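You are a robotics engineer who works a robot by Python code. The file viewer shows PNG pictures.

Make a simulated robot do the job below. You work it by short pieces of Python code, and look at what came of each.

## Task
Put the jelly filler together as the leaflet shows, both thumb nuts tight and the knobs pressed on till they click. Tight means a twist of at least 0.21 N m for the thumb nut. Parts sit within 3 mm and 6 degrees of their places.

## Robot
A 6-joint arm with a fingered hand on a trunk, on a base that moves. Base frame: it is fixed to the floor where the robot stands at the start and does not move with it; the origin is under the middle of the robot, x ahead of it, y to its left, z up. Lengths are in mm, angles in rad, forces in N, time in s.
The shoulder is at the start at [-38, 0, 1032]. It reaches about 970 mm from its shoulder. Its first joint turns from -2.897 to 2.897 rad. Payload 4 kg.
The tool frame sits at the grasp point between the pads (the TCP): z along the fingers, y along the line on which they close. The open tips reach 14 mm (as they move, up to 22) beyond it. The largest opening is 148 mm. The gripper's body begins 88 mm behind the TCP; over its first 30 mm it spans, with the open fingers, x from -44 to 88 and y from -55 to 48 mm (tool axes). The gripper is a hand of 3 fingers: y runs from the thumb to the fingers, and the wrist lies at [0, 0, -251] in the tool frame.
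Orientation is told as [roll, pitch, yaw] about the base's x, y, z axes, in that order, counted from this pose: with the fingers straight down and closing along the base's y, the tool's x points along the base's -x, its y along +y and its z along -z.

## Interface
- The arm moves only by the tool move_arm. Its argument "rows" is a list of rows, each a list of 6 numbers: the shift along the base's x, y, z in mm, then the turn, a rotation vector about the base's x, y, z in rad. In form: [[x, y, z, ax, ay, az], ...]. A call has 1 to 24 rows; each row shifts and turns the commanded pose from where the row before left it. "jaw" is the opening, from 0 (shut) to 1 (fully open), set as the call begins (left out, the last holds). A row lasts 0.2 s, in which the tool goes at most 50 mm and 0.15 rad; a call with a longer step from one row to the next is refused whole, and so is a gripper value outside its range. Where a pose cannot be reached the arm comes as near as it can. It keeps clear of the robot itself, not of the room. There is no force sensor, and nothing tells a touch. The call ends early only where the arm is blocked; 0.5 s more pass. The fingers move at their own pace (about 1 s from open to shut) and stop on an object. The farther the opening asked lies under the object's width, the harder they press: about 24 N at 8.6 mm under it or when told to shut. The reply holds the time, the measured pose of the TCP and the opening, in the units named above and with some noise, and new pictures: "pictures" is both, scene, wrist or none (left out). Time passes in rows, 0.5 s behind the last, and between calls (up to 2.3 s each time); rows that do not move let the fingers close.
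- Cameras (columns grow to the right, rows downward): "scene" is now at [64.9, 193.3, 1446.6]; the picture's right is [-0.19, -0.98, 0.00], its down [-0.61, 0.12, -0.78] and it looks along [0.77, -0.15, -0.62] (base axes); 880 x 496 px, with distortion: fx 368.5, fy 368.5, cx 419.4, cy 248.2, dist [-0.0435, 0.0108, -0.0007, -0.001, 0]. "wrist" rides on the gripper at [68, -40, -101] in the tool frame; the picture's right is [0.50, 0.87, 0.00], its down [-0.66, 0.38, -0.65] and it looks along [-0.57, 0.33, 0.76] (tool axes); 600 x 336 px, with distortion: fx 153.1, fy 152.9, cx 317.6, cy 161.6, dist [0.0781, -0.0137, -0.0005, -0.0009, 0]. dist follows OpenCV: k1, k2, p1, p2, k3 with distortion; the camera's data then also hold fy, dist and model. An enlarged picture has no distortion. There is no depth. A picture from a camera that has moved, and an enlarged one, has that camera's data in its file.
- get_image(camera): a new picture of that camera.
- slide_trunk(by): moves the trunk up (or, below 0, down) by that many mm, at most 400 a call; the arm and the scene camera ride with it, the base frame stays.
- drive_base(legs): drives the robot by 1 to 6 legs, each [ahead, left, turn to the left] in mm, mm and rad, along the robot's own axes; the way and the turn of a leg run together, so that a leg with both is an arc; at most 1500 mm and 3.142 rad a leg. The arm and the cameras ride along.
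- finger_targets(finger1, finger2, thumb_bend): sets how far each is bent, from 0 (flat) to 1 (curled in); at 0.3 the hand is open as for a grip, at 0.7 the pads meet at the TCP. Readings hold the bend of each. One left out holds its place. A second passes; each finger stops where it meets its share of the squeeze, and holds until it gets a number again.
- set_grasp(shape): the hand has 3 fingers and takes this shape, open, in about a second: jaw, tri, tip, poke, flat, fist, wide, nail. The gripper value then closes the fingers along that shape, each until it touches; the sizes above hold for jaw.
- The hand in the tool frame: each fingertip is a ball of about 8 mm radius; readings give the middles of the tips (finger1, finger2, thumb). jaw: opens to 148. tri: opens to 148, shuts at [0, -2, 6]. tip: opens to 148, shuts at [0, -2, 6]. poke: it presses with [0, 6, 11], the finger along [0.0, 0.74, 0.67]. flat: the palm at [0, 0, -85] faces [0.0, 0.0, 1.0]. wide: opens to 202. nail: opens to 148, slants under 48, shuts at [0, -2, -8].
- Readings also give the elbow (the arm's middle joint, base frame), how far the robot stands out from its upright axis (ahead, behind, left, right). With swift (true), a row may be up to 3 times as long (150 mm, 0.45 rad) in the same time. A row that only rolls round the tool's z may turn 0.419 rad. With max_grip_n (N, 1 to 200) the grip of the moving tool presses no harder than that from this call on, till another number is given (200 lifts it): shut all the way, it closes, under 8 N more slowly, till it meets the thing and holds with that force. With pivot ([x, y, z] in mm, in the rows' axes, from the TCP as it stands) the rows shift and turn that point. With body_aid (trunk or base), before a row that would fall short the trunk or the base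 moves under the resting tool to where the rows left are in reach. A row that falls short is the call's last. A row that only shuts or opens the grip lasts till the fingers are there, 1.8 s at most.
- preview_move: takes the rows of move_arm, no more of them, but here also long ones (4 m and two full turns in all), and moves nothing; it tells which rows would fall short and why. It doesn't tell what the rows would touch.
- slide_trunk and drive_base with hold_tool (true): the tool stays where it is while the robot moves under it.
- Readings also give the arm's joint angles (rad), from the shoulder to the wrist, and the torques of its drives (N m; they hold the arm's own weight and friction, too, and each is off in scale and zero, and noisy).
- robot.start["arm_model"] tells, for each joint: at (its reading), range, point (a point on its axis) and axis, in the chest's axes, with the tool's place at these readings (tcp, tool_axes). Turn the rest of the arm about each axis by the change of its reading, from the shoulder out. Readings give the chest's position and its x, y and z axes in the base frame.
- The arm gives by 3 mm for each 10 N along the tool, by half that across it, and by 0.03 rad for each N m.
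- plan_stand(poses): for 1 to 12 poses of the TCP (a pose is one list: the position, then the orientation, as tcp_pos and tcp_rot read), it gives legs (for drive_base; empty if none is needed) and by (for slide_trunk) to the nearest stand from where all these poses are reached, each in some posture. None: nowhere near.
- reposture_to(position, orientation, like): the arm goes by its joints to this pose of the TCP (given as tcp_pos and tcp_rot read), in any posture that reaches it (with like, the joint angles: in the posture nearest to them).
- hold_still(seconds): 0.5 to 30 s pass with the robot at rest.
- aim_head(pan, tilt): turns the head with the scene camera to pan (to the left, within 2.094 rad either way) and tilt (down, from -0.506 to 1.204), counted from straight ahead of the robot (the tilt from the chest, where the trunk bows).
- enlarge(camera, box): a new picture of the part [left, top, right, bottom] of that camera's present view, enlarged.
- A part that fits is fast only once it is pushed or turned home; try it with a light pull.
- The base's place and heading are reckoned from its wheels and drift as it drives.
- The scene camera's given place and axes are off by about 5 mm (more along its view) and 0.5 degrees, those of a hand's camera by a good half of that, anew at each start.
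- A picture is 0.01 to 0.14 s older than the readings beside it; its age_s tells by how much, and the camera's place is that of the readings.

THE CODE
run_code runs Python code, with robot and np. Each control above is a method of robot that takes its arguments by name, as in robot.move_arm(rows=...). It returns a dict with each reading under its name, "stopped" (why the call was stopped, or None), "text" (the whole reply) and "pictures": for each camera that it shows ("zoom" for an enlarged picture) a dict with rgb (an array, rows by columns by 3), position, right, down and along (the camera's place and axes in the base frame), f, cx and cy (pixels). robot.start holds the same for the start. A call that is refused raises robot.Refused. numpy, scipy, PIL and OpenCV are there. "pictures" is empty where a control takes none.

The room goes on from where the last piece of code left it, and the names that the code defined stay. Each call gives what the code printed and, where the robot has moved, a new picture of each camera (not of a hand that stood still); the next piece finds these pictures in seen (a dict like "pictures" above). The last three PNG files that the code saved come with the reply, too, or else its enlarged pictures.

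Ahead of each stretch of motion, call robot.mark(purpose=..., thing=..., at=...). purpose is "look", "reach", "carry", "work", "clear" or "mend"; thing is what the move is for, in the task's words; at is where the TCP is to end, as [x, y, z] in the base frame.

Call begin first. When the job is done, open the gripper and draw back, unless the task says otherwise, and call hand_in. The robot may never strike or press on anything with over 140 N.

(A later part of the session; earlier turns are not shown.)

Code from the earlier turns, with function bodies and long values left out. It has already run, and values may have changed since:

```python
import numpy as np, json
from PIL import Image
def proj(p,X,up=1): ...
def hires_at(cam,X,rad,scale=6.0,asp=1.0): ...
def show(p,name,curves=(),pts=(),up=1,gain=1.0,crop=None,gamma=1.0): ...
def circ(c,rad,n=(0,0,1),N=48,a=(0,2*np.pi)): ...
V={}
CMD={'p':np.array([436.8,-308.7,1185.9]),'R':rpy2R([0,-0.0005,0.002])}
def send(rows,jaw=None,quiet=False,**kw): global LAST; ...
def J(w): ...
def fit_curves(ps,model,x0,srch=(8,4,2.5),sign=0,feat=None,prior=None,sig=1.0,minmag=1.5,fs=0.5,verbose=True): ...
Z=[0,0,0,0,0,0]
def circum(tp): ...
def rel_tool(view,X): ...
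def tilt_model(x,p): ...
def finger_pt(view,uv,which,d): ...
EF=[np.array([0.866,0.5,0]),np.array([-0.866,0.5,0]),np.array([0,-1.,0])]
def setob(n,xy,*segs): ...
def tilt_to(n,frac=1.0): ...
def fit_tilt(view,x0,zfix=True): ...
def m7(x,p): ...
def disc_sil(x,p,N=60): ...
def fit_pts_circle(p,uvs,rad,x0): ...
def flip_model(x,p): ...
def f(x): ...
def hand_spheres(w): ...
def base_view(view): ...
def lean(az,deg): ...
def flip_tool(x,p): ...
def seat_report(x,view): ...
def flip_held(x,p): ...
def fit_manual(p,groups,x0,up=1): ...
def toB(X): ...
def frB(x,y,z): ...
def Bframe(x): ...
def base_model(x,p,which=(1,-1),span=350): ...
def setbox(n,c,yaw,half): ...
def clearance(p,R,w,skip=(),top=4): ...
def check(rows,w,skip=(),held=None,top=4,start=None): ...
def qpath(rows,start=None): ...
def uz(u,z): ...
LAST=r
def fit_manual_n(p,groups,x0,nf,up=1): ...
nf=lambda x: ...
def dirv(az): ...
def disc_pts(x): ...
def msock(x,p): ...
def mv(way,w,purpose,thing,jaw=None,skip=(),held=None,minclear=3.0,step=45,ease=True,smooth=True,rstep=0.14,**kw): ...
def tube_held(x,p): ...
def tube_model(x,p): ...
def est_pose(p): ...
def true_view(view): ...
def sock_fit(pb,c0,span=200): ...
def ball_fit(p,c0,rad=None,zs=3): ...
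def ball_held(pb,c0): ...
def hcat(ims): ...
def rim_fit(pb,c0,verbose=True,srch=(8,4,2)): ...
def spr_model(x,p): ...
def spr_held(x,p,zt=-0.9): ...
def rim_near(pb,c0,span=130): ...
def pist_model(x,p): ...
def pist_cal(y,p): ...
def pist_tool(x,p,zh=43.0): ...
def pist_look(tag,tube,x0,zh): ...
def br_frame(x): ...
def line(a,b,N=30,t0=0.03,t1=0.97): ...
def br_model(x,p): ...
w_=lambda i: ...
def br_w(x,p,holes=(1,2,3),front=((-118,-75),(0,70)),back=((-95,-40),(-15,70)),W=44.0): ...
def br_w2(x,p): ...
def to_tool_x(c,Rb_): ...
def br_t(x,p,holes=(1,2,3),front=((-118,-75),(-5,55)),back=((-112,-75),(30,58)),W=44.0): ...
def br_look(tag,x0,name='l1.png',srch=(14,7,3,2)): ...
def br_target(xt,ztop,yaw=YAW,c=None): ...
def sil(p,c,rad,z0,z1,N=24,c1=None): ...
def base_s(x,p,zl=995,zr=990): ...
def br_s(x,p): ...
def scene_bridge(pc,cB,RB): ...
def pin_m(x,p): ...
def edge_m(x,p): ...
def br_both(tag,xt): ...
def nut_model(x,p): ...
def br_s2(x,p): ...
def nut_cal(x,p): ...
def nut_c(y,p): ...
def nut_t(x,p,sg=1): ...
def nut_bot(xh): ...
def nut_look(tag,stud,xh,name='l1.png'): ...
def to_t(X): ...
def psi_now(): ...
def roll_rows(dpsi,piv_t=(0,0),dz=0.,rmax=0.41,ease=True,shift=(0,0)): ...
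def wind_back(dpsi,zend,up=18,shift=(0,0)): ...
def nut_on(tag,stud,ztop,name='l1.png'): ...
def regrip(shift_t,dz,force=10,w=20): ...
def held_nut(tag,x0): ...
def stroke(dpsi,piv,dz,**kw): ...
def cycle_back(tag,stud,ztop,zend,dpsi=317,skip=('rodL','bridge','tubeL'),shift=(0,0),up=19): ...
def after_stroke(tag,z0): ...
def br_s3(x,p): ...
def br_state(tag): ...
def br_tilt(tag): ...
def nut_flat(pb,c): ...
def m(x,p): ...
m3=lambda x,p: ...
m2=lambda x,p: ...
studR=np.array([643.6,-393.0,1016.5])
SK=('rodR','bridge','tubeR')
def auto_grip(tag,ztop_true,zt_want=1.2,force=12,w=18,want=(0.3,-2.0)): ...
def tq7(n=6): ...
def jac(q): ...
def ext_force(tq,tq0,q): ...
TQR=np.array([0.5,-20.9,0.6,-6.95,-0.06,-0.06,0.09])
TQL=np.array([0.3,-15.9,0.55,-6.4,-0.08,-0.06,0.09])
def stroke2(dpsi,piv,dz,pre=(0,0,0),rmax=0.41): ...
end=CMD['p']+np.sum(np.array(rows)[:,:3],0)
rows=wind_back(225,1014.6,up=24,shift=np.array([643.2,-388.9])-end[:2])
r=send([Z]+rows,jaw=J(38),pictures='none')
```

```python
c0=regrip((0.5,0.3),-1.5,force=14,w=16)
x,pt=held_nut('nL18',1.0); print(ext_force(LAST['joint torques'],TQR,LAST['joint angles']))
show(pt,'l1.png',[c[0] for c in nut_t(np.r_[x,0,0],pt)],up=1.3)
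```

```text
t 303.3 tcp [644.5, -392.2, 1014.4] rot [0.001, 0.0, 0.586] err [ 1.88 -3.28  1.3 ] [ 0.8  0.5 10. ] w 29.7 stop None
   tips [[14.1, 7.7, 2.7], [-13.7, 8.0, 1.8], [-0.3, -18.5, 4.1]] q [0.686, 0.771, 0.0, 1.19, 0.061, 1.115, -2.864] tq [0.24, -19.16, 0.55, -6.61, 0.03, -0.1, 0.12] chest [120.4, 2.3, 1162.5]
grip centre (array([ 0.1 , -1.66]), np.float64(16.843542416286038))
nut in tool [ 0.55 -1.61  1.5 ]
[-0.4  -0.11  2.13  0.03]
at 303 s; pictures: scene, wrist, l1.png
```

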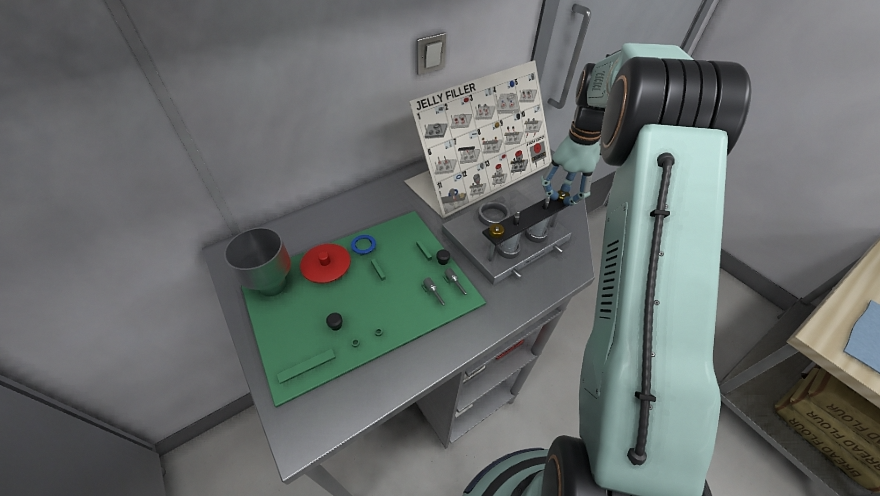

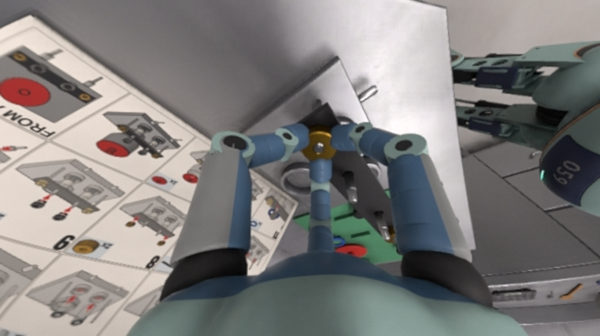

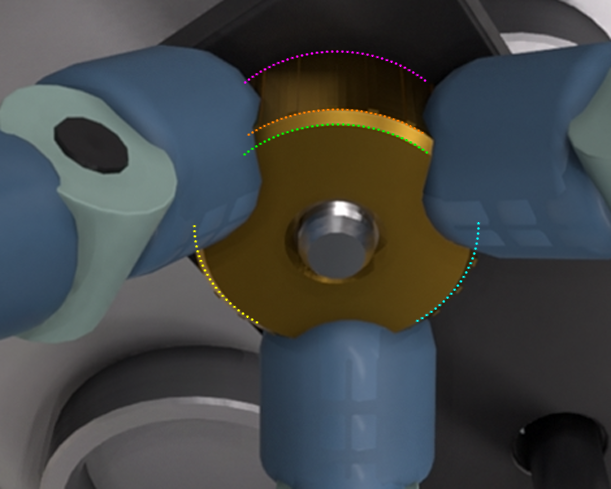

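```python
r=stroke2(-60,(0.3,-1.6),-0.4,rmax=0.3)
x=after_stroke('nL19',1.5); cur=br_tilt('nL19s')
```

```text
t 305.1 tcp [643.6, -390.3, 1014.0] rot [-0.001, 0.0, -0.463] err [-0.63 -1.16  1.3 ] [-0.9  0.5  8.2] w 26.0 stop None
   tips [[14.6, 5.4, 3.5], [-14.2, 9.9, 4.7], [-0.3, -18.5, 4.1]] q [0.684, 0.77, 0.0, 1.192, 0.058, 1.115, -1.813] tq [-0.41, -18.26, 0.55, -6.08, 0.57, -0.39, 0.08] chest [119.9, 2.2, 1162.5]
force, twist [-2.69 -1.11  4.5  -0.  ] (array([-1.2 , -1.34]), np.float64(17.18254158384106))
nut in tool [ 0.63 -3.41 -2.57]
nL19s along -0.28 z left/right stud 1000.52 1001.5
at 306 s; pictures: scene, wrist, l1.png
```

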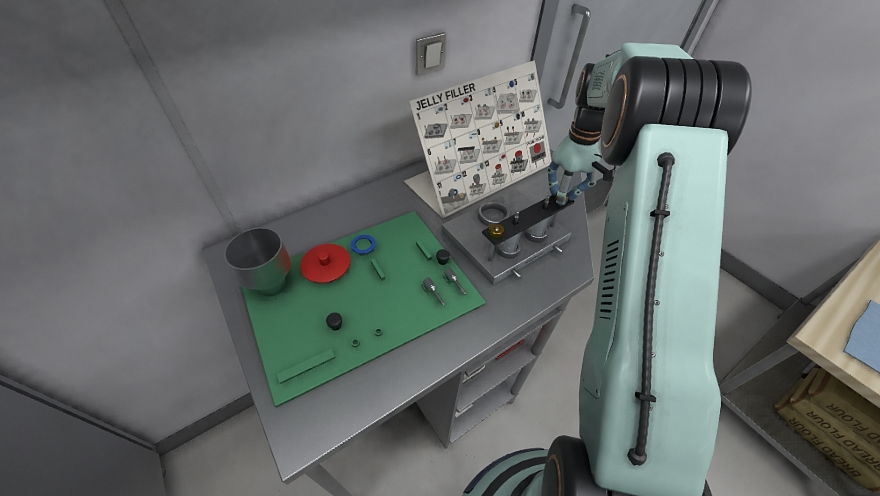

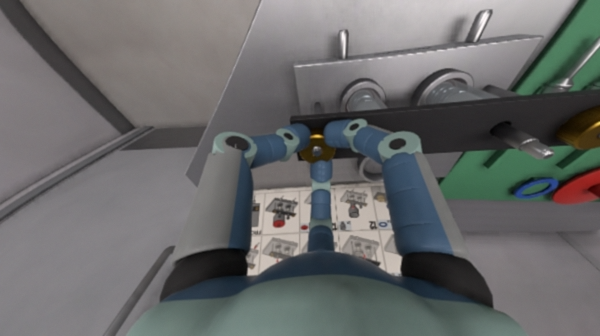

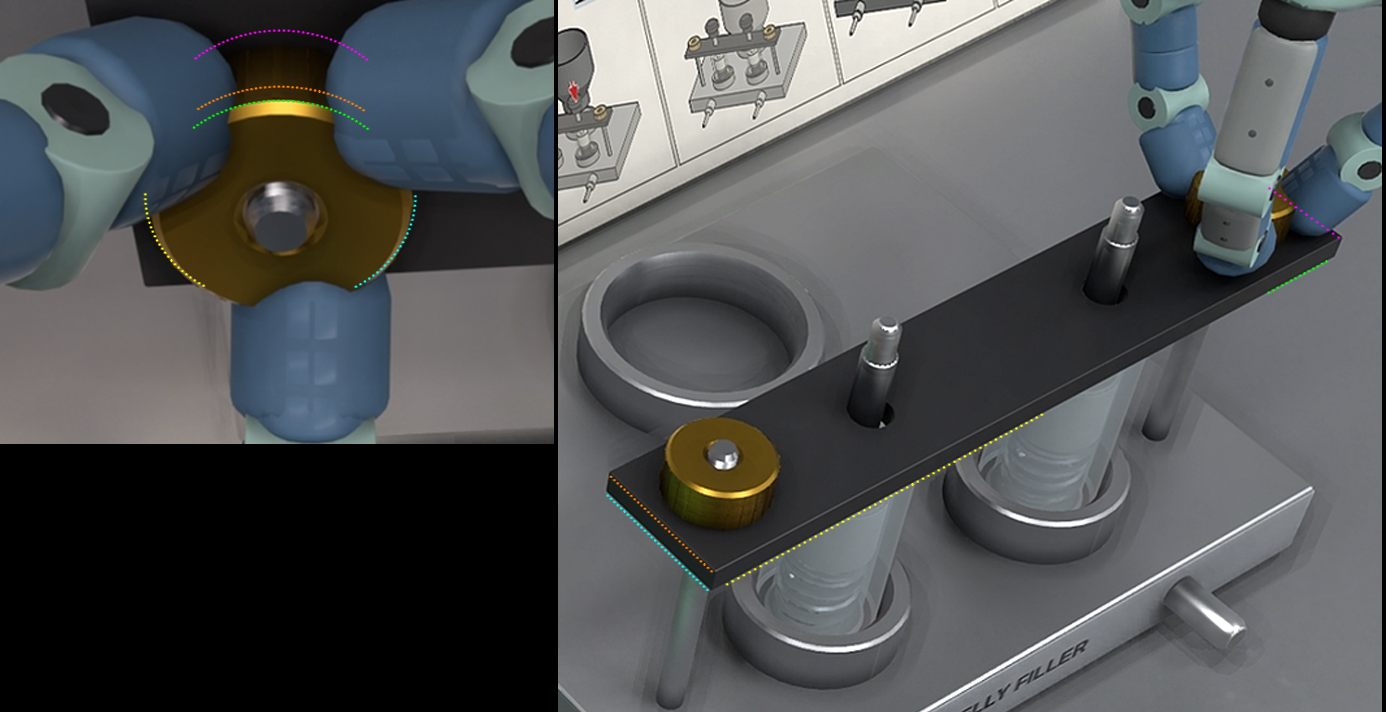

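```python
r=stroke2(-97,(-0.3,-1.5),-0.2,pre=(-0.6,-0.3,0.4))
x=after_stroke('nL20',1.5); cur=br_tilt('nL20s')
```

```text
t 307.8 tcp [636.3, -396.1, 1014.6] rot [-0.006, 0.0, -2.148] err [-8.33 -4.6   1.7 ] [ 3.3  5.  16.2] w 17.2 stop None
   tips [[7.2, -11.9, -2.5], [-8.5, 11.8, 3.9], [-0.4, -10.8, 3.5]] q [0.695, 0.773, 0.0, 1.185, 0.056, 1.124, -0.138] tq [-9.05, -19.5, 0.59, -9.13, 3.83, -2.3, 0.28] chest [118.4, 2.0, 1161.4]
force, twist [-17.66  -6.67   4.95   0.2 ] (array([5.64, 4.12]), np.float64(16.091722647457978))
nut in tool [5.72 4.75 1.96]
nL20s along -0.12 z left/right stud 1000.59 1002.28
at 308 s; pictures: scene, wrist, l1.png
```

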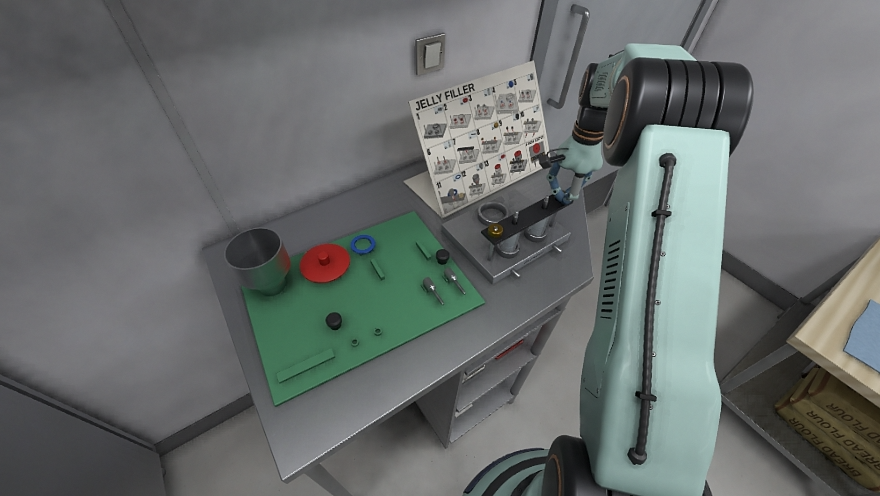

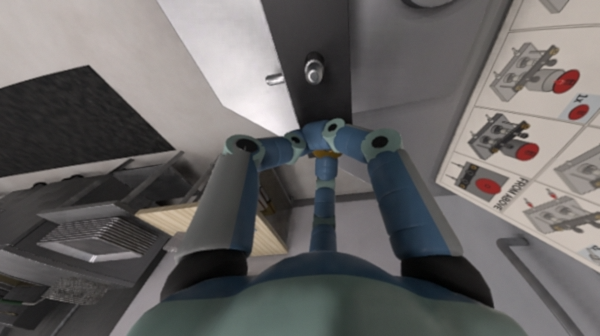

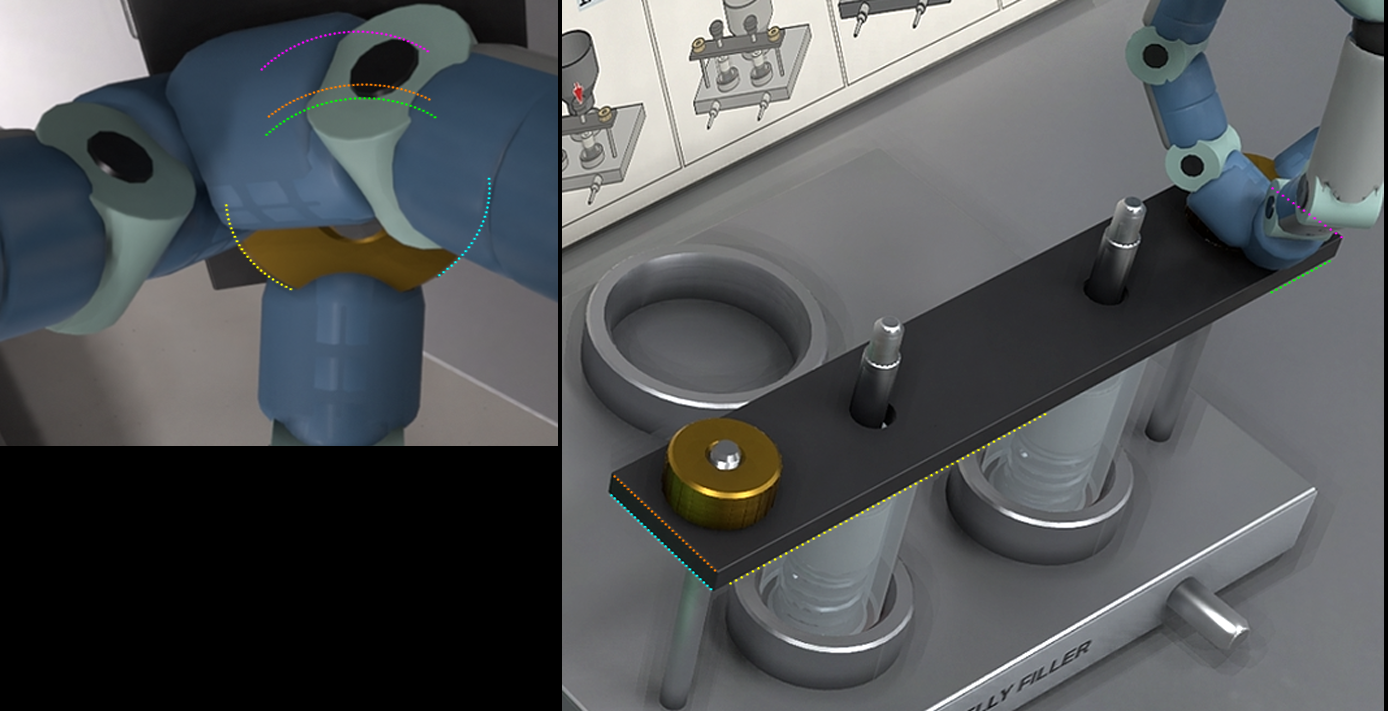

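```python
robot.mark(purpose='mend',thing='thumb nut',at=list(map(float,CMD['p']+[0,0,1.5])))
r=send([Z,[0,0,1.5,0,0,0]],jaw=J(42),pictures='none')
xn=nut_on('nL21',studR,1012.5)
print(ext_force(r['joint torques'],TQR,r['joint angles']))
p=hires_at('scene',[[615,-195.6,1035],[615,-195.6,900],[642,-394,1035],[642,-394,900]],35); V['nL21b']=p; br_tilt('nL21b'); br_state('nL21b')
```

```text
t 309.6 tcp [644.1, -392.9, 1014.9] rot [-0.003, 0.0, -2.153] err [-0.53 -1.4   0.5 ] [ 1.7  2.5 11.2] w 43.4 stop None
   tips [[24.5, 15.3, 6.3], [-25.1, 15.5, 5.6], [0.9, -28.9, 5.0]] q [0.686, 0.775, 0.0, 1.176, 0.059, 1.127, -0.126] tq [0.43, -19.65, 0.64, -6.71, -0.03, -0.09, 0.04] chest [119.3, 2.2, 1162.5]
  fit [ 643.61 -393.   1014.  ] n 140 / 168 med 0.21 inl 0.89
nut top [ 643.61 -393.   1014.  ] T [ 643.71 -392.5  1015.26] in tool [-0.47  0.19  1.26]
[-0.25 -0.04  1.52 -0.05]
nL21b along -0.02 z left/right stud 1000.77 1002.08
nL21b base [ 627.98 -294.04] 98.0 bridge-base [ 0.62 -1.21] yaw 0.02 pitch 0.23
at 310 s; pictures: scene, wrist, l1.png
```

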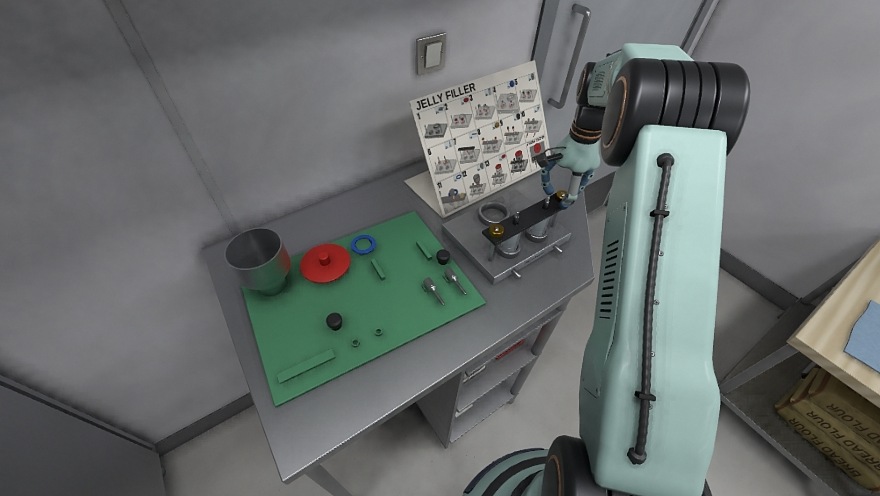

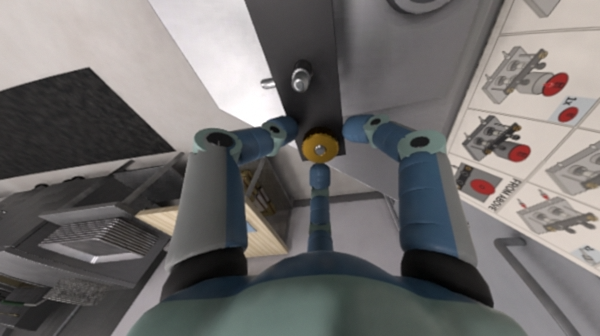

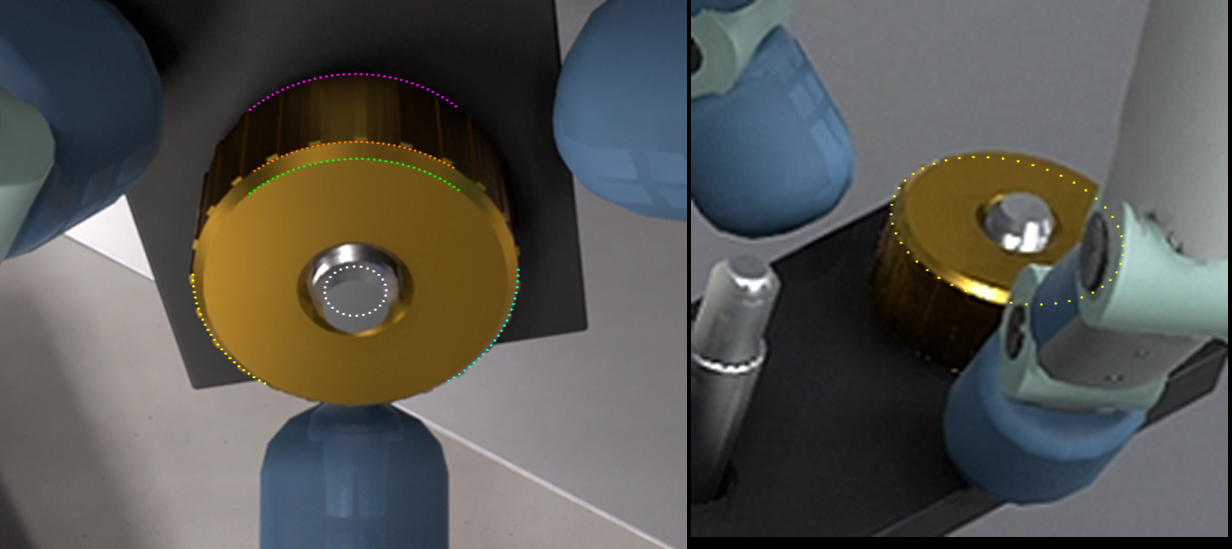

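```python
def proud(tag,c0,h0,show_=False):
    pb=true_view(tag)
    x=fit_curves(pb,lambda x,p:nut_t(np.r_[x[:2],c0[2],0,0],p,-1),c0[:2],srch=(12,6,3,2),verbose=False); x=np.r_[x,c0[2]]
    m=lambda y,p:[(circ([x[0]+y[1],x[1]+y[2],x[2]],5.35,N=40),{})]
    yb=fit_curves(pb,m,[0,0,0],srch=(4,3,2),verbose=False,prior=lambda y:y*[1,0.5,0.5])
    m2=lambda y,p:[(circ([x[0],x[1],x[2]+y[0]],y[1],N=32),{})]
    y=fit_curves(pb,m2,[h0,2.85],srch=(5,3,2),verbose=False,prior=lambda y:[(y[1]-2.85)*3])
    uv=proj(pb,[x],3)[0].astype(int)
    im=show(pb,None,[m2(y,pb)[0][0],circ(x,5.35,N=40)],up=3,gain=1.3,crop=(uv[0]-130,uv[1]-120,uv[0]+130,uv[1]+130))
    return y,im
ims=[]
for tag,z,h in (('nL8',1017.5,-1.1),('nL10',1016.5,0),('nL12',1015.5,1),('nL14',1014.5,1.8),('nL17',1013.8,2.2),('nL21',1013.8,2.2)):
    y,im=proud(tag,np.r_[643.6,-392.8,z],h); print(tag,y.round(2)); ims.append(im)
ims2=[]
for tag,z,h in (('nR10',1017.8,-1.6),('nR13',1016.8,-0.4),('nR16',1015.7,0.6),('nR20',1014.6,1.6)):
    y,im=proud(tag,np.r_[615.5,-195.2,z],h); print(tag,y.round(2)); ims2.append(im)
Image.fromarray(np.vstack([hcat(ims[:5]),hcat(ims[5:]+ims2)])).save('l1.png')
```

```text
nL8 [-1.67  3.02]
nL10 [-0.58  3.04]
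nL12 [0.59 3.05]
nL14 [1.54 3.03]
nL17 [2.15 3.01]
nL21 [2.42 3.01]
nR10 [-1.75  3.02]
nR13 [-0.58  3.03]
nR16 [0.5  3.03]
nR20 [1.66 3.03]
at 310 s; pictures: l1.png
```

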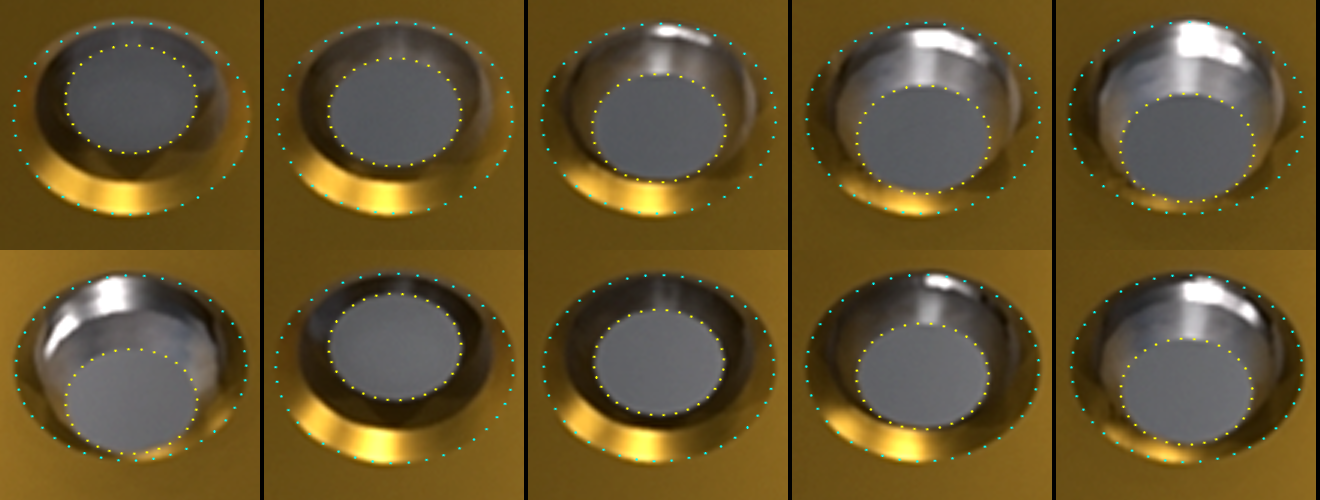

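```python
print(psi_now(),CMD['p'])
rows=roll_rows(46,(0,0),-0.8,rmax=0.3); check(rows,42,skip=SK)
robot.mark(purpose='work',thing='thumb nut',at=list(map(float,CMD['p'])))
r=send(rows,pictures='none')
c0=regrip((0,0),0,force=9,w=25)
def lat(tips):
    t=np.array(tips); return [round(float(np.cross(e,np.r_[p[:2],0])[2]),1) for e,p in zip(EF,t)]
def rib_look(tag):
    T=np.array(LAST['tcp_pos']); p=hires_at('wrist',[T-[0,0,5]],27,asp=1.25); V[tag]=p; return show(p,None,up=1.3,gain=1.5)
print('lateral',lat(LAST['fingertips']),ext_force(LAST['joint torques'],TQR,LAST['joint angles']).round(2))
a=rib_look('nL22'); Image.fromarray(a).save('l1.png')
```

```text
-124.0000000000004 [ 644.63 -391.5  1014.4 ]
clear: [(10.1, 'prodR', 'f1', 2), (69.3, 'sockR', 'f1', 2), (82.0, 'tubeL', 'f1', 2), (82.2, 'prodL', 'f1', 2)]
t 310.5 tcp [646.0, -392.9, 1016.1] rot [0.006, 0.003, -1.356] err [ 1.37 -1.4   2.5 ] [ 4.2 -5.2  5.3] w 44.8 stop None
   tips [[25.2, 22.6, 6.4], [-25.1, 15.5, 5.6], [0.7, -29.4, 6.0]] q [0.688, 0.777, 0.0, 1.176, 0.066, 1.122, -0.927] tq [3.42, -18.68, 0.67, -5.19, -1.2, 0.66, -0.06] chest [120.6, 1.2, 1162.6]
t 312.0 tcp [642.8, -390.7, 1013.9] rot [0.0, 0.0, -1.358] err [-1.83  0.8   0.3 ] [-0.   0.   3.4] w 25.1 stop None
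   tips [[14.9, 5.9, 4.0], [-14.7, 10.2, 4.0], [0.3, -16.6, 3.6]] q [0.686, 0.773, 0.0, 1.183, 0.059, 1.121, -0.922] tq [1.97, -18.01, 0.69, -6.52, -0.48, -0.52, 0.05] chest [119.5, 2.3, 1164.0]
grip centre (array([-1.03,  0.25]), np.float64(16.904389142813397))
lateral [-2.3, -1.5, 0.3] [-0.22  2.67  4.15 -0.04]
at 312 s; pictures: scene, wrist, l1.png
```

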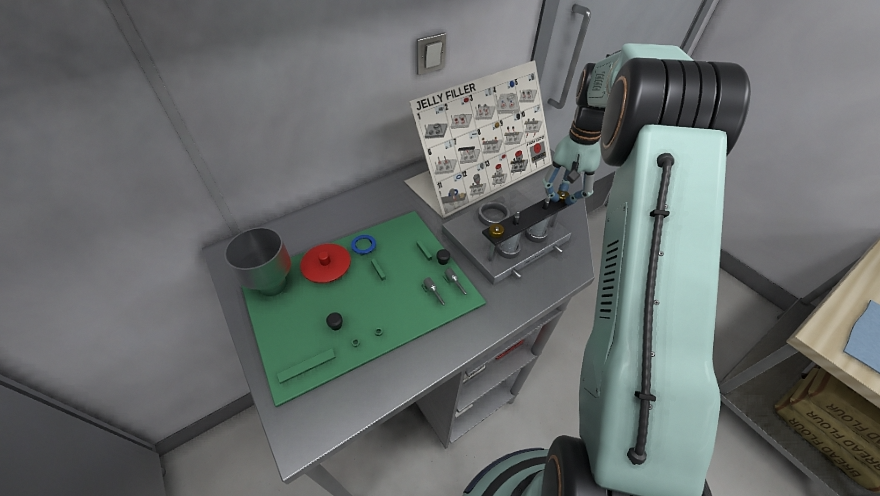

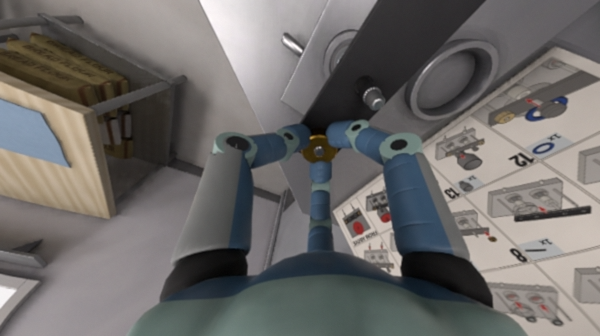

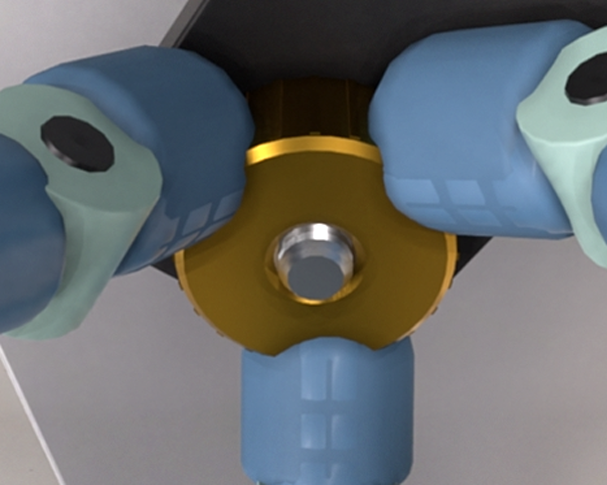

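```python
r=send([[0,0.6,1.8,0,0,0]],pictures='none')
print(circum(LAST['fingertips']),'lateral',lat(LAST['fingertips']),ext_force(LAST['joint torques'],TQR,LAST['joint angles']).round(2),LAST['bend'])
a=rib_look('nL23')
p=hires_at('scene',[studR-[0,0,5]],45); b=show(p,None,up=2.8,gain=1.6,gamma=0.85)
Image.fromarray(hcat([a,b])).save('l1.png')
```

```text
t 313.6 tcp [643.4, -391.5, 1016.8] rot [-0.001, -0.001, -1.353] err [-1.23 -0.6   1.4 ] [-1.2  0.8  8.4] w 26.5 stop None
   tips [[18.3, 11.0, 6.6], [-19.0, 11.8, 5.9], [-0.1, -19.7, 6.2]] q [0.688, 0.771, 0.0, 1.183, 0.059, 1.122, -0.927] tq [1.28, -17.48, 0.39, -5.36, -0.24, -0.06, 0.11] chest [119.7, 2.0, 1164.0]
(array([-0.56,  1.44]), np.float64(21.146934122052038)) lateral [0.4, -0.7, -0.1] [0.58 0.72 5.1  0.02] [0.63, 0.63, 0.63]
at 314 s; pictures: scene, wrist, l1.png
```

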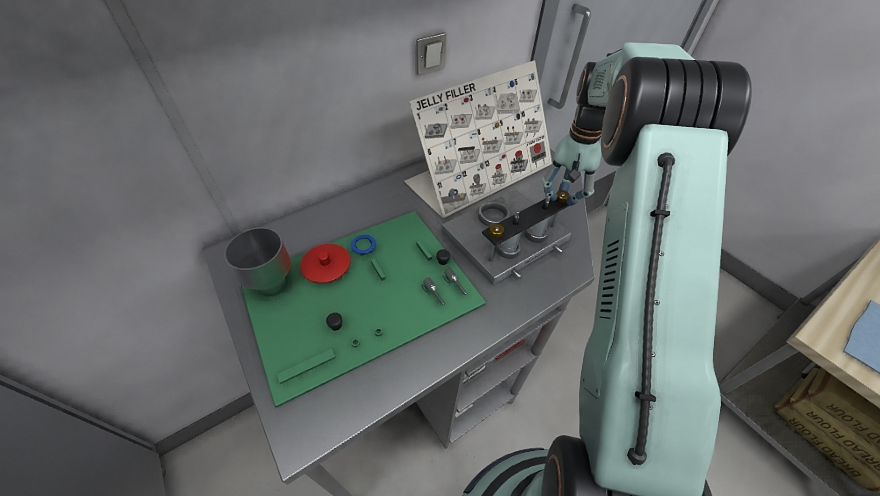

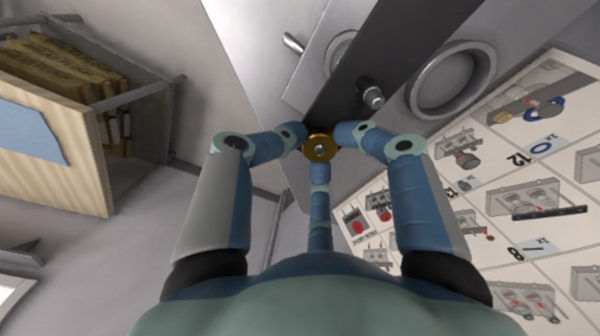

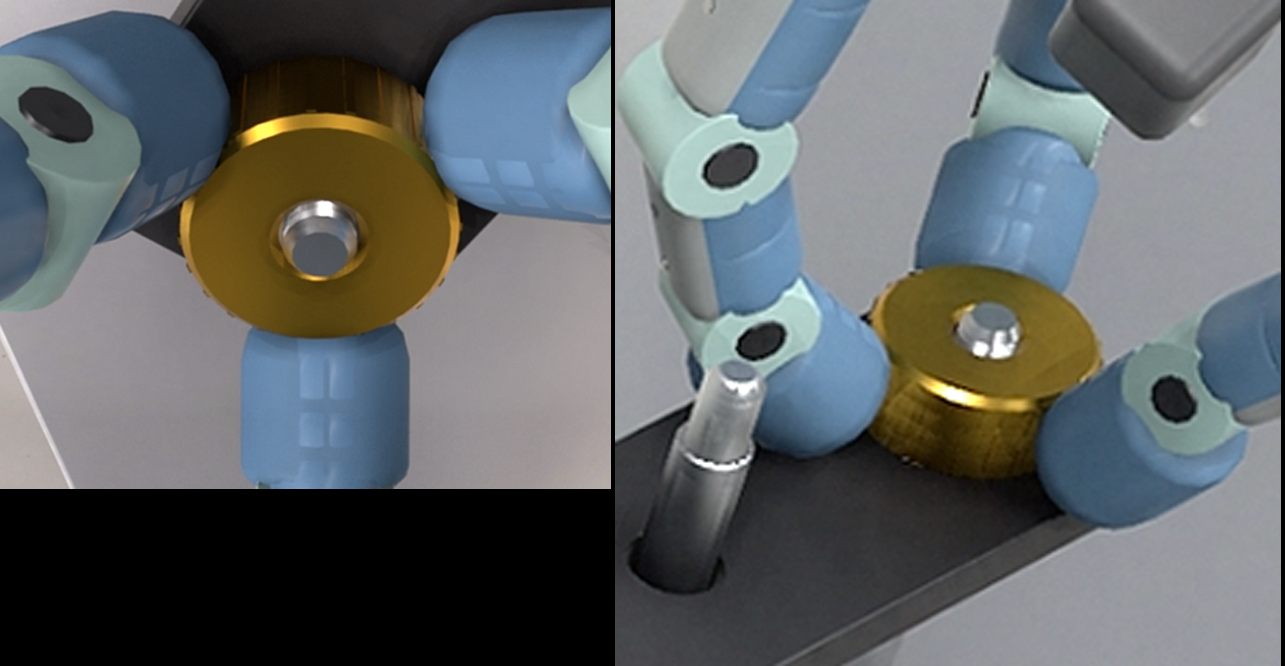

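```python
def twist_step(tag,dpsi,piv,dz=0,pre=(0,0,0),rmax=0.15,prev=None):
    r=stroke2(dpsi,piv,dz,pre=pre,rmax=rmax); print('lateral',lat(r['fingertips']),'w',r['gripper_width'],'psi',round(psi_now(),1))
    a=rib_look(tag); ims=[a] if prev is None else [show(V[prev],None,up=1.3,gain=1.5),a]
    Image.fromarray(hcat(ims)).save('l1.png')
twist_step('nL24',-25,(-0.6,1.0),prev='nL23')
```

```text
t 314.7 tcp [644.5, -393.4, 1014.7] rot [-0.004, -0.006, -1.789] err [-0.39 -2.93 -0.7 ] [-5.   5.2  8.7] w 24.7 stop None
   tips [[16.1, 9.2, 5.5], [-15.8, 9.0, 4.5], [0.2, -17.5, 4.4]] q [0.684, 0.773, 0.0, 1.18, 0.052, 1.122, -0.485] tq [-1.11, -19.07, 0.7, -6.36, -0.03, -0.06, 0.11] chest [119.4, 0.6, 1162.0]
force, twist [-0.3  -0.28  2.49  0.01] (array([0.2 , 0.58]), np.float64(18.08224355865491))
lateral [-0.1, 0.1, 0.2] w 24.7 psi -103.0
at 315 s; pictures: scene, wrist, l1.png
```

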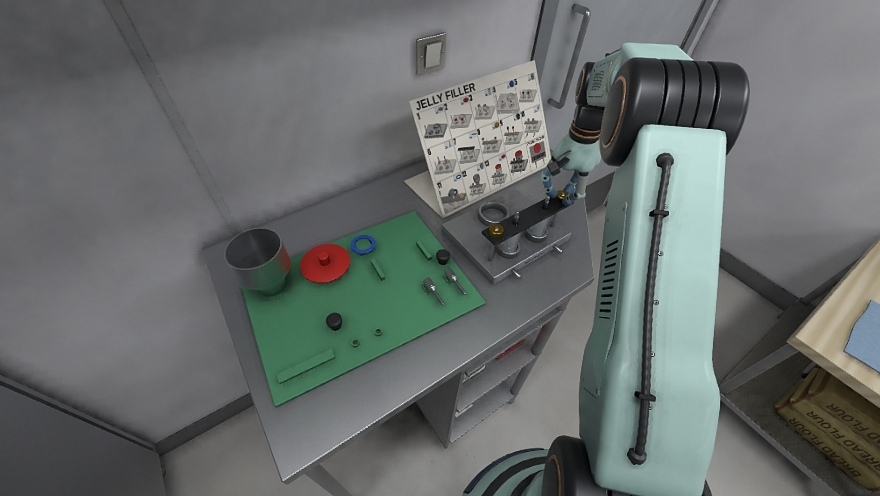

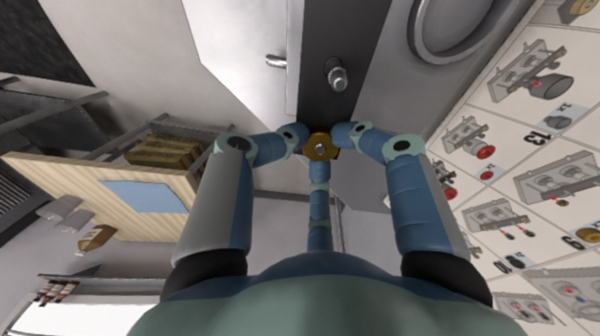

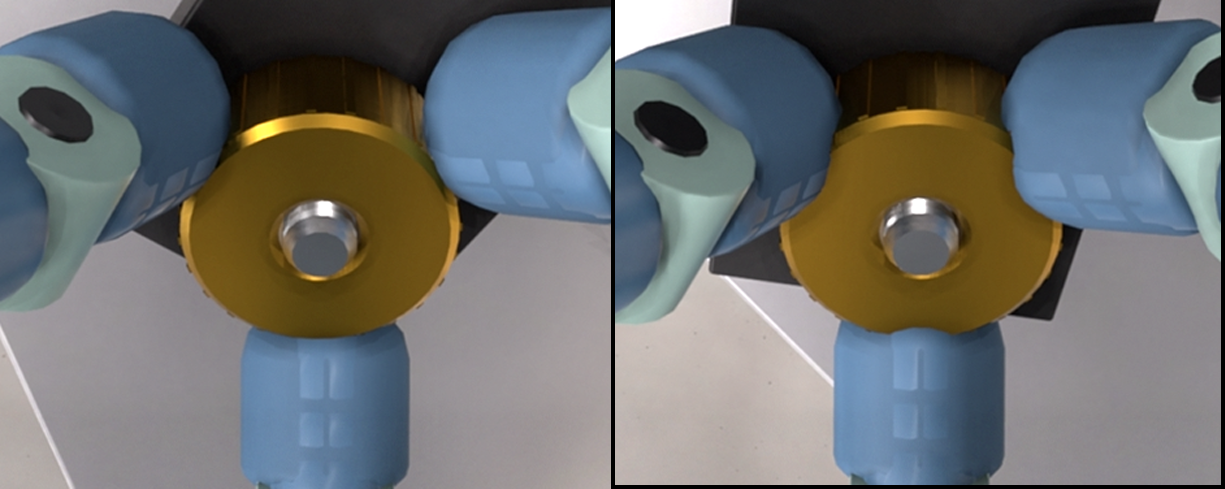

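```python
for i in range(4):
    r=robot.hold_still(seconds=0.5); LAST=r
    print(r['time_s'],r['tcp_pos'],'w',r['gripper_width'],r['bend'],'R',round(circum(r['fingertips'])[1],1),np.array(r['fingertips'])[:,2],lat(r['fingertips']),ext_force(r['joint torques'],TQR,r['joint angles']).round(2),r['chest position'])
a=rib_look('nL25'); Image.fromarray(hcat([show(V['nL24'],None,up=1.3,gain=1.5),a])).save('l1.png')
print(r['text'])
```

```text
315.4 [643.3, -394.5, 1017.3] w 22.6 [0.63, 0.64, 0.64] R 20.6 [6.3 4.8 6.5] [0.1, -0.2, -0.5] [-2.99 -8.61  8.54  0.18] [119.1, 0.3, 1162.1]
316.5 [644.4, -389.8, 1016.3] w 22.7 [0.66, 0.64, 0.64] R 18.1 [5.6 5.  5.3] [-2.3, -0.3, 0.1] [-0.2   4.12  8.31 -0.08] [119.8, 2.9, 1162.9]
317.7 [644.9, -390.7, 1015.7] w 25.6 [0.64, 0.64, 0.63] R 19.4 [5.7 5.9 6.1] [-0.3, 0.1, -0.7] [0.46 1.35 6.82 0.01] [119.6, 2.8, 1162.9]
318.3 [644.9, -390.6, 1015.6] w 24.4 [0.64, 0.64, 0.63] R 19.5 [5.8 5.9 6.1] [-0.8, 0.1, -0.7] [ 0.45  1.36  7.08 -0.05] [119.7, 2.7, 1162.9]
time_s: 318.3
tcp_pos: [644.9, -390.6, 1015.6]
tcp_rot: [0.0, -0.002, -1.79]
gripper_width: 24.4
shape: jaw
bend: [0.64, 0.64, 0.63]
fingertips: [[17.0, 8.9, 5.8], [-16.9, 9.6, 5.9], [-0.7, -19.9, 6.1]]
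joint angles: [0.684, 0.771, 0.0, 1.183, 0.056, 1.121, -0.487]
joint torques: [1.17, -16.38, 0.63, -4.84, -0.37, -0.19, 0.04]
elbow: [391.4, -179.6, 1381.1]
trunk travel left (down, up): [-307.0, 10.0]
robot x, y, heading: [162.1, 3.3, 0.004]
stands out: [539.0, 260.0, 358.0, 455.0]
chest position: [119.7, 2.7, 1162.9]
chest axes: [[0.9963, 0.0015, -0.0857], [-0.0016, 1.0, -0.0003], [0.0857, 0.0004, 0.9963]]
head pan, tilt: [-0.449, 0.852]
at 318 s; pictures: scene, wrist, l1.png
```

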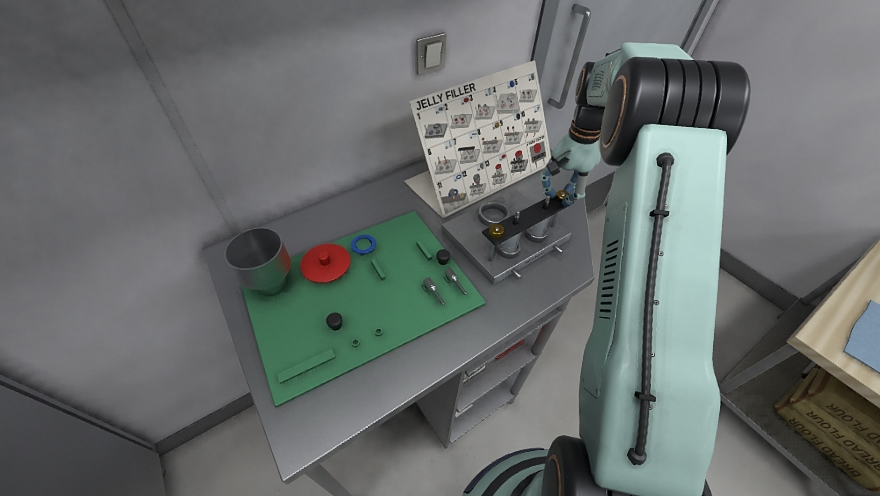

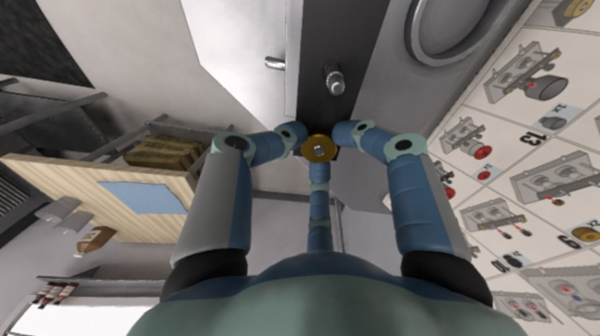

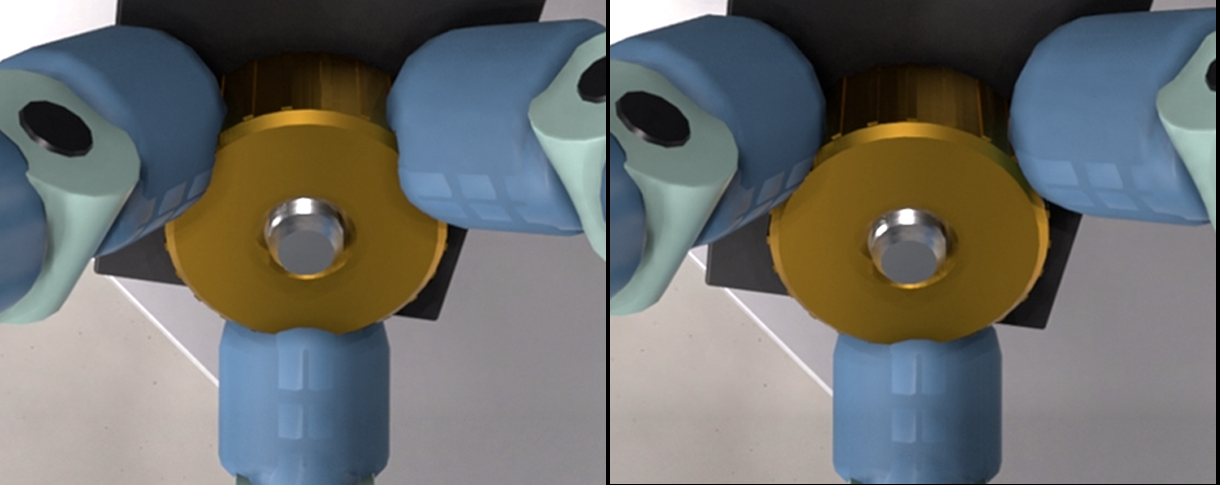

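```python
twist_step('nL26',-50,(-0.3,-0.6),dz=0.3,pre=(0.1,0.3,2.2),rmax=0.2,prev='nL25')
```

```text
t 320.2 tcp [644.9, -391.3, 1016.7] rot [-0.005, -0.005, -2.658] err [ 0.02 -0.58 -1.2 ] [ 2.1  6.7 12.3] w 20.8 stop None
   tips [[16.6, 6.6, 6.2], [-17.9, 10.6, 6.7], [0.0, -19.0, 5.8]] q [0.682, 0.775, 0.0, 1.171, 0.056, 1.134, 0.384] tq [1.82, -21.15, 0.62, -6.94, -0.37, 0.01, 0.07] chest [120.1, 2.5, 1162.9]
force, twist [ 1.14  0.91 -0.49 -0.02] (array([-1.62,  0.23]), np.float64(19.30070607643608))
lateral [-2.6, -0.2, 0.0] w 20.8 psi -153.0
at 320 s; pictures: scene, wrist, l1.png
```

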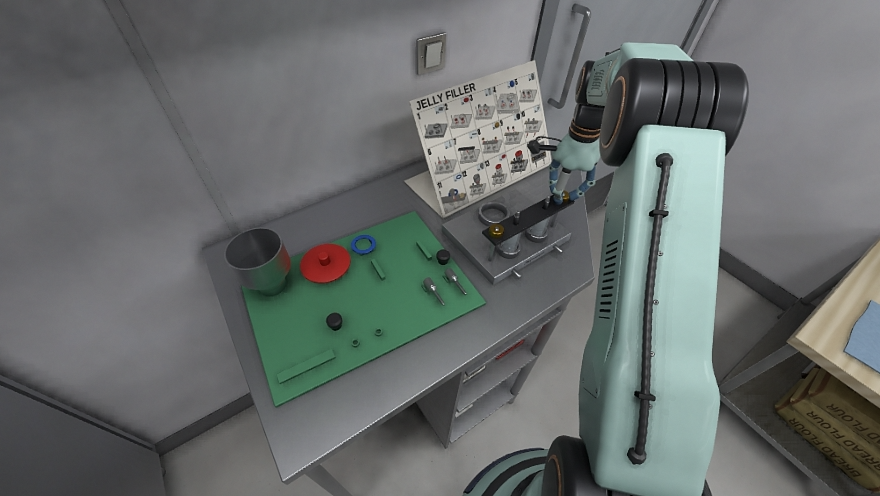

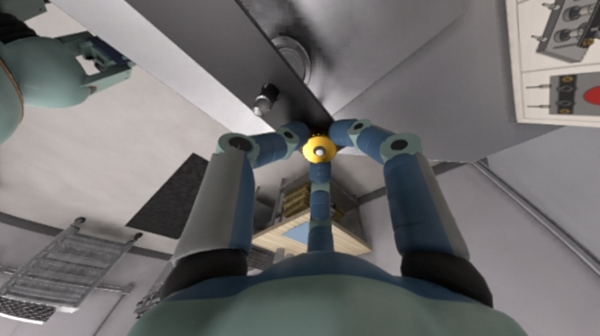

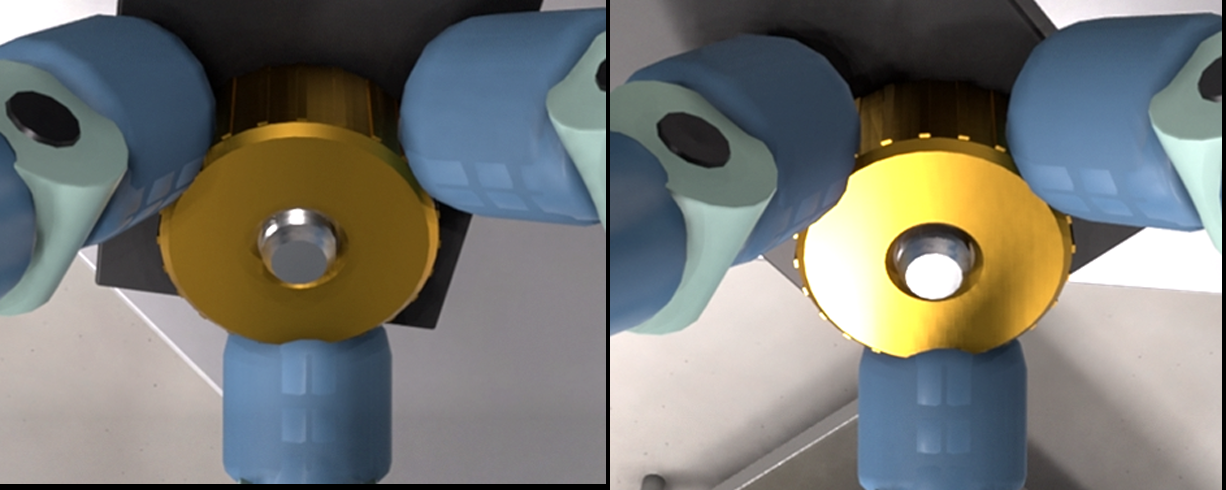

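```python
import inspect
def psiw():
    p=psi_now(); return p-360 if p>60 else p
def tighten(piv,tq0,psi_min,step=20,goal=0.12,dz_per=0.):
    while psiw()-step>=psi_min:
        r=stroke2(-step,piv,dz_per)
        f=ext_force(r['joint torques'],tq0,r['joint angles'])
        print('  psi',round(psiw(),1),'lat',lat(r['fingertips']),'tcp',r['tcp_pos'],'rot',r['tcp_rot'],'j7 tq',r['joint torques'][6])
        if abs(f[3])>goal or np.hypot(f[0],f[1])>8 or r['stopped']: break
    return f
f=tighten((-1,0),TQR,-235,step=20)
a=rib_look('nL27'); Image.fromarray(hcat([show(V['nL26'],None,up=1.3,gain=1.5),a])).save('l1.png')
```

```text
t 321.5 tcp [644.8, -391.5, 1017.4] rot [-0.001, -0.005, -3.01] err [-0.18 -0.44 -0.5 ] [0.4 5.1 9.4] w 22.4 stop None
   tips [[17.5, 8.7, 7.1], [-19.5, 10.7, 7.4], [0.1, -20.0, 6.3]] q [0.684, 0.775, 0.0, 1.169, 0.058, 1.136, 0.731] tq [0.88, -21.8, 0.47, -7.8, -0.01, 0.13, 0.05] chest [121.0, 1.2, 1162.7]
force, twist [ 0.39 -0.57 -2.39 -0.04] (array([-1.49,  0.59]), np.float64(20.651498486947784))
  psi -173.0 lat [-1.2, 0.5, 0.1] tcp [644.8, -391.5, 1017.4] rot [-0.001, -0.005, -3.01] j7 tq 0.05
t 322.2 tcp [645.0, -391.4, 1018.7] rot [0.0, 0.002, 2.921] err [0.04 0.   0.8 ] [-0.4 -2.   6.3] w 22.5 stop None
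   tips [[18.5, 7.8, 6.9], [-18.8, 11.9, 7.1], [0.1, -20.0, 6.3]] q [0.686, 0.77, 0.0, 1.176, 0.059, 1.129, 1.084] tq [0.97, -20.53, 0.62, -6.49, -0.24, 0.53, 0.14] chest [121.1, 1.2, 1162.7]
force, twist [ 2.31 -0.84 -0.56  0.05] (array([-1.14,  0.81]), np.float64(20.849310569577927))
  psi -193.0 lat [-2.5, -0.9, 0.1] tcp [645.0, -391.4, 1018.7] rot [0.0, 0.002, 2.921] j7 tq 0.14
t 322.7 tcp [644.9, -392.3, 1019.4] rot [-0.001, 0.0, 2.576] err [ 0.07 -0.58  1.5 ] [ 0.8 -0.5 10.4] w 22.7 stop None
   tips [[18.5, 9.0, 7.5], [-19.7, 13.1, 7.0], [0.1, -20.0, 6.3]] q [0.686, 0.773, 0.0, 1.171, 0.059, 1.133, 1.429] tq [0.11, -21.22, 0.67, -7.01, 0.14, 0.03, 0.15] chest [120.6, 1.2, 1162.7]
force, twist [-0.22 -0.81 -0.54  0.06] (array([-1.63,  1.44]), np.float64(21.505923559257333))
  psi -213.0 lat [-1.5, -1.5, 0.1] tcp [644.9, -392.3, 1019.4] rot [-0.001, 0.0, 2.576] j7 tq 0.15
t 323.4 tcp [645.6, -394.2, 1019.2] rot [-0.001, 0.0, 2.226] err [ 1.01 -2.22  1.3 ] [ 0.6 -0.8  9.4] w 22.6 stop None
   tips [[17.6, 7.7, 7.2], [-19.6, 12.0, 7.2], [0.1, -20.0, 6.3]] q [0.688, 0.773, 0.0, 1.169, 0.061, 1.133, 1.775] tq [1.07, -20.85, 0.58, -6.52, -0.22, 0.33, 0.14] chest [121.1, 1.2, 1162.7]
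force, twist [ 1.7  -0.4  -0.39  0.05] (array([-2.05,  0.74]), np.float64(20.84980699986162))
  psi -233.0 lat [-2.1, -0.6, 0.1] tcp [645.6, -394.2, 1019.2] rot [-0.001, 0.0, 2.226] j7 tq 0.14
at 323 s; pictures: scene, wrist, l1.png
```

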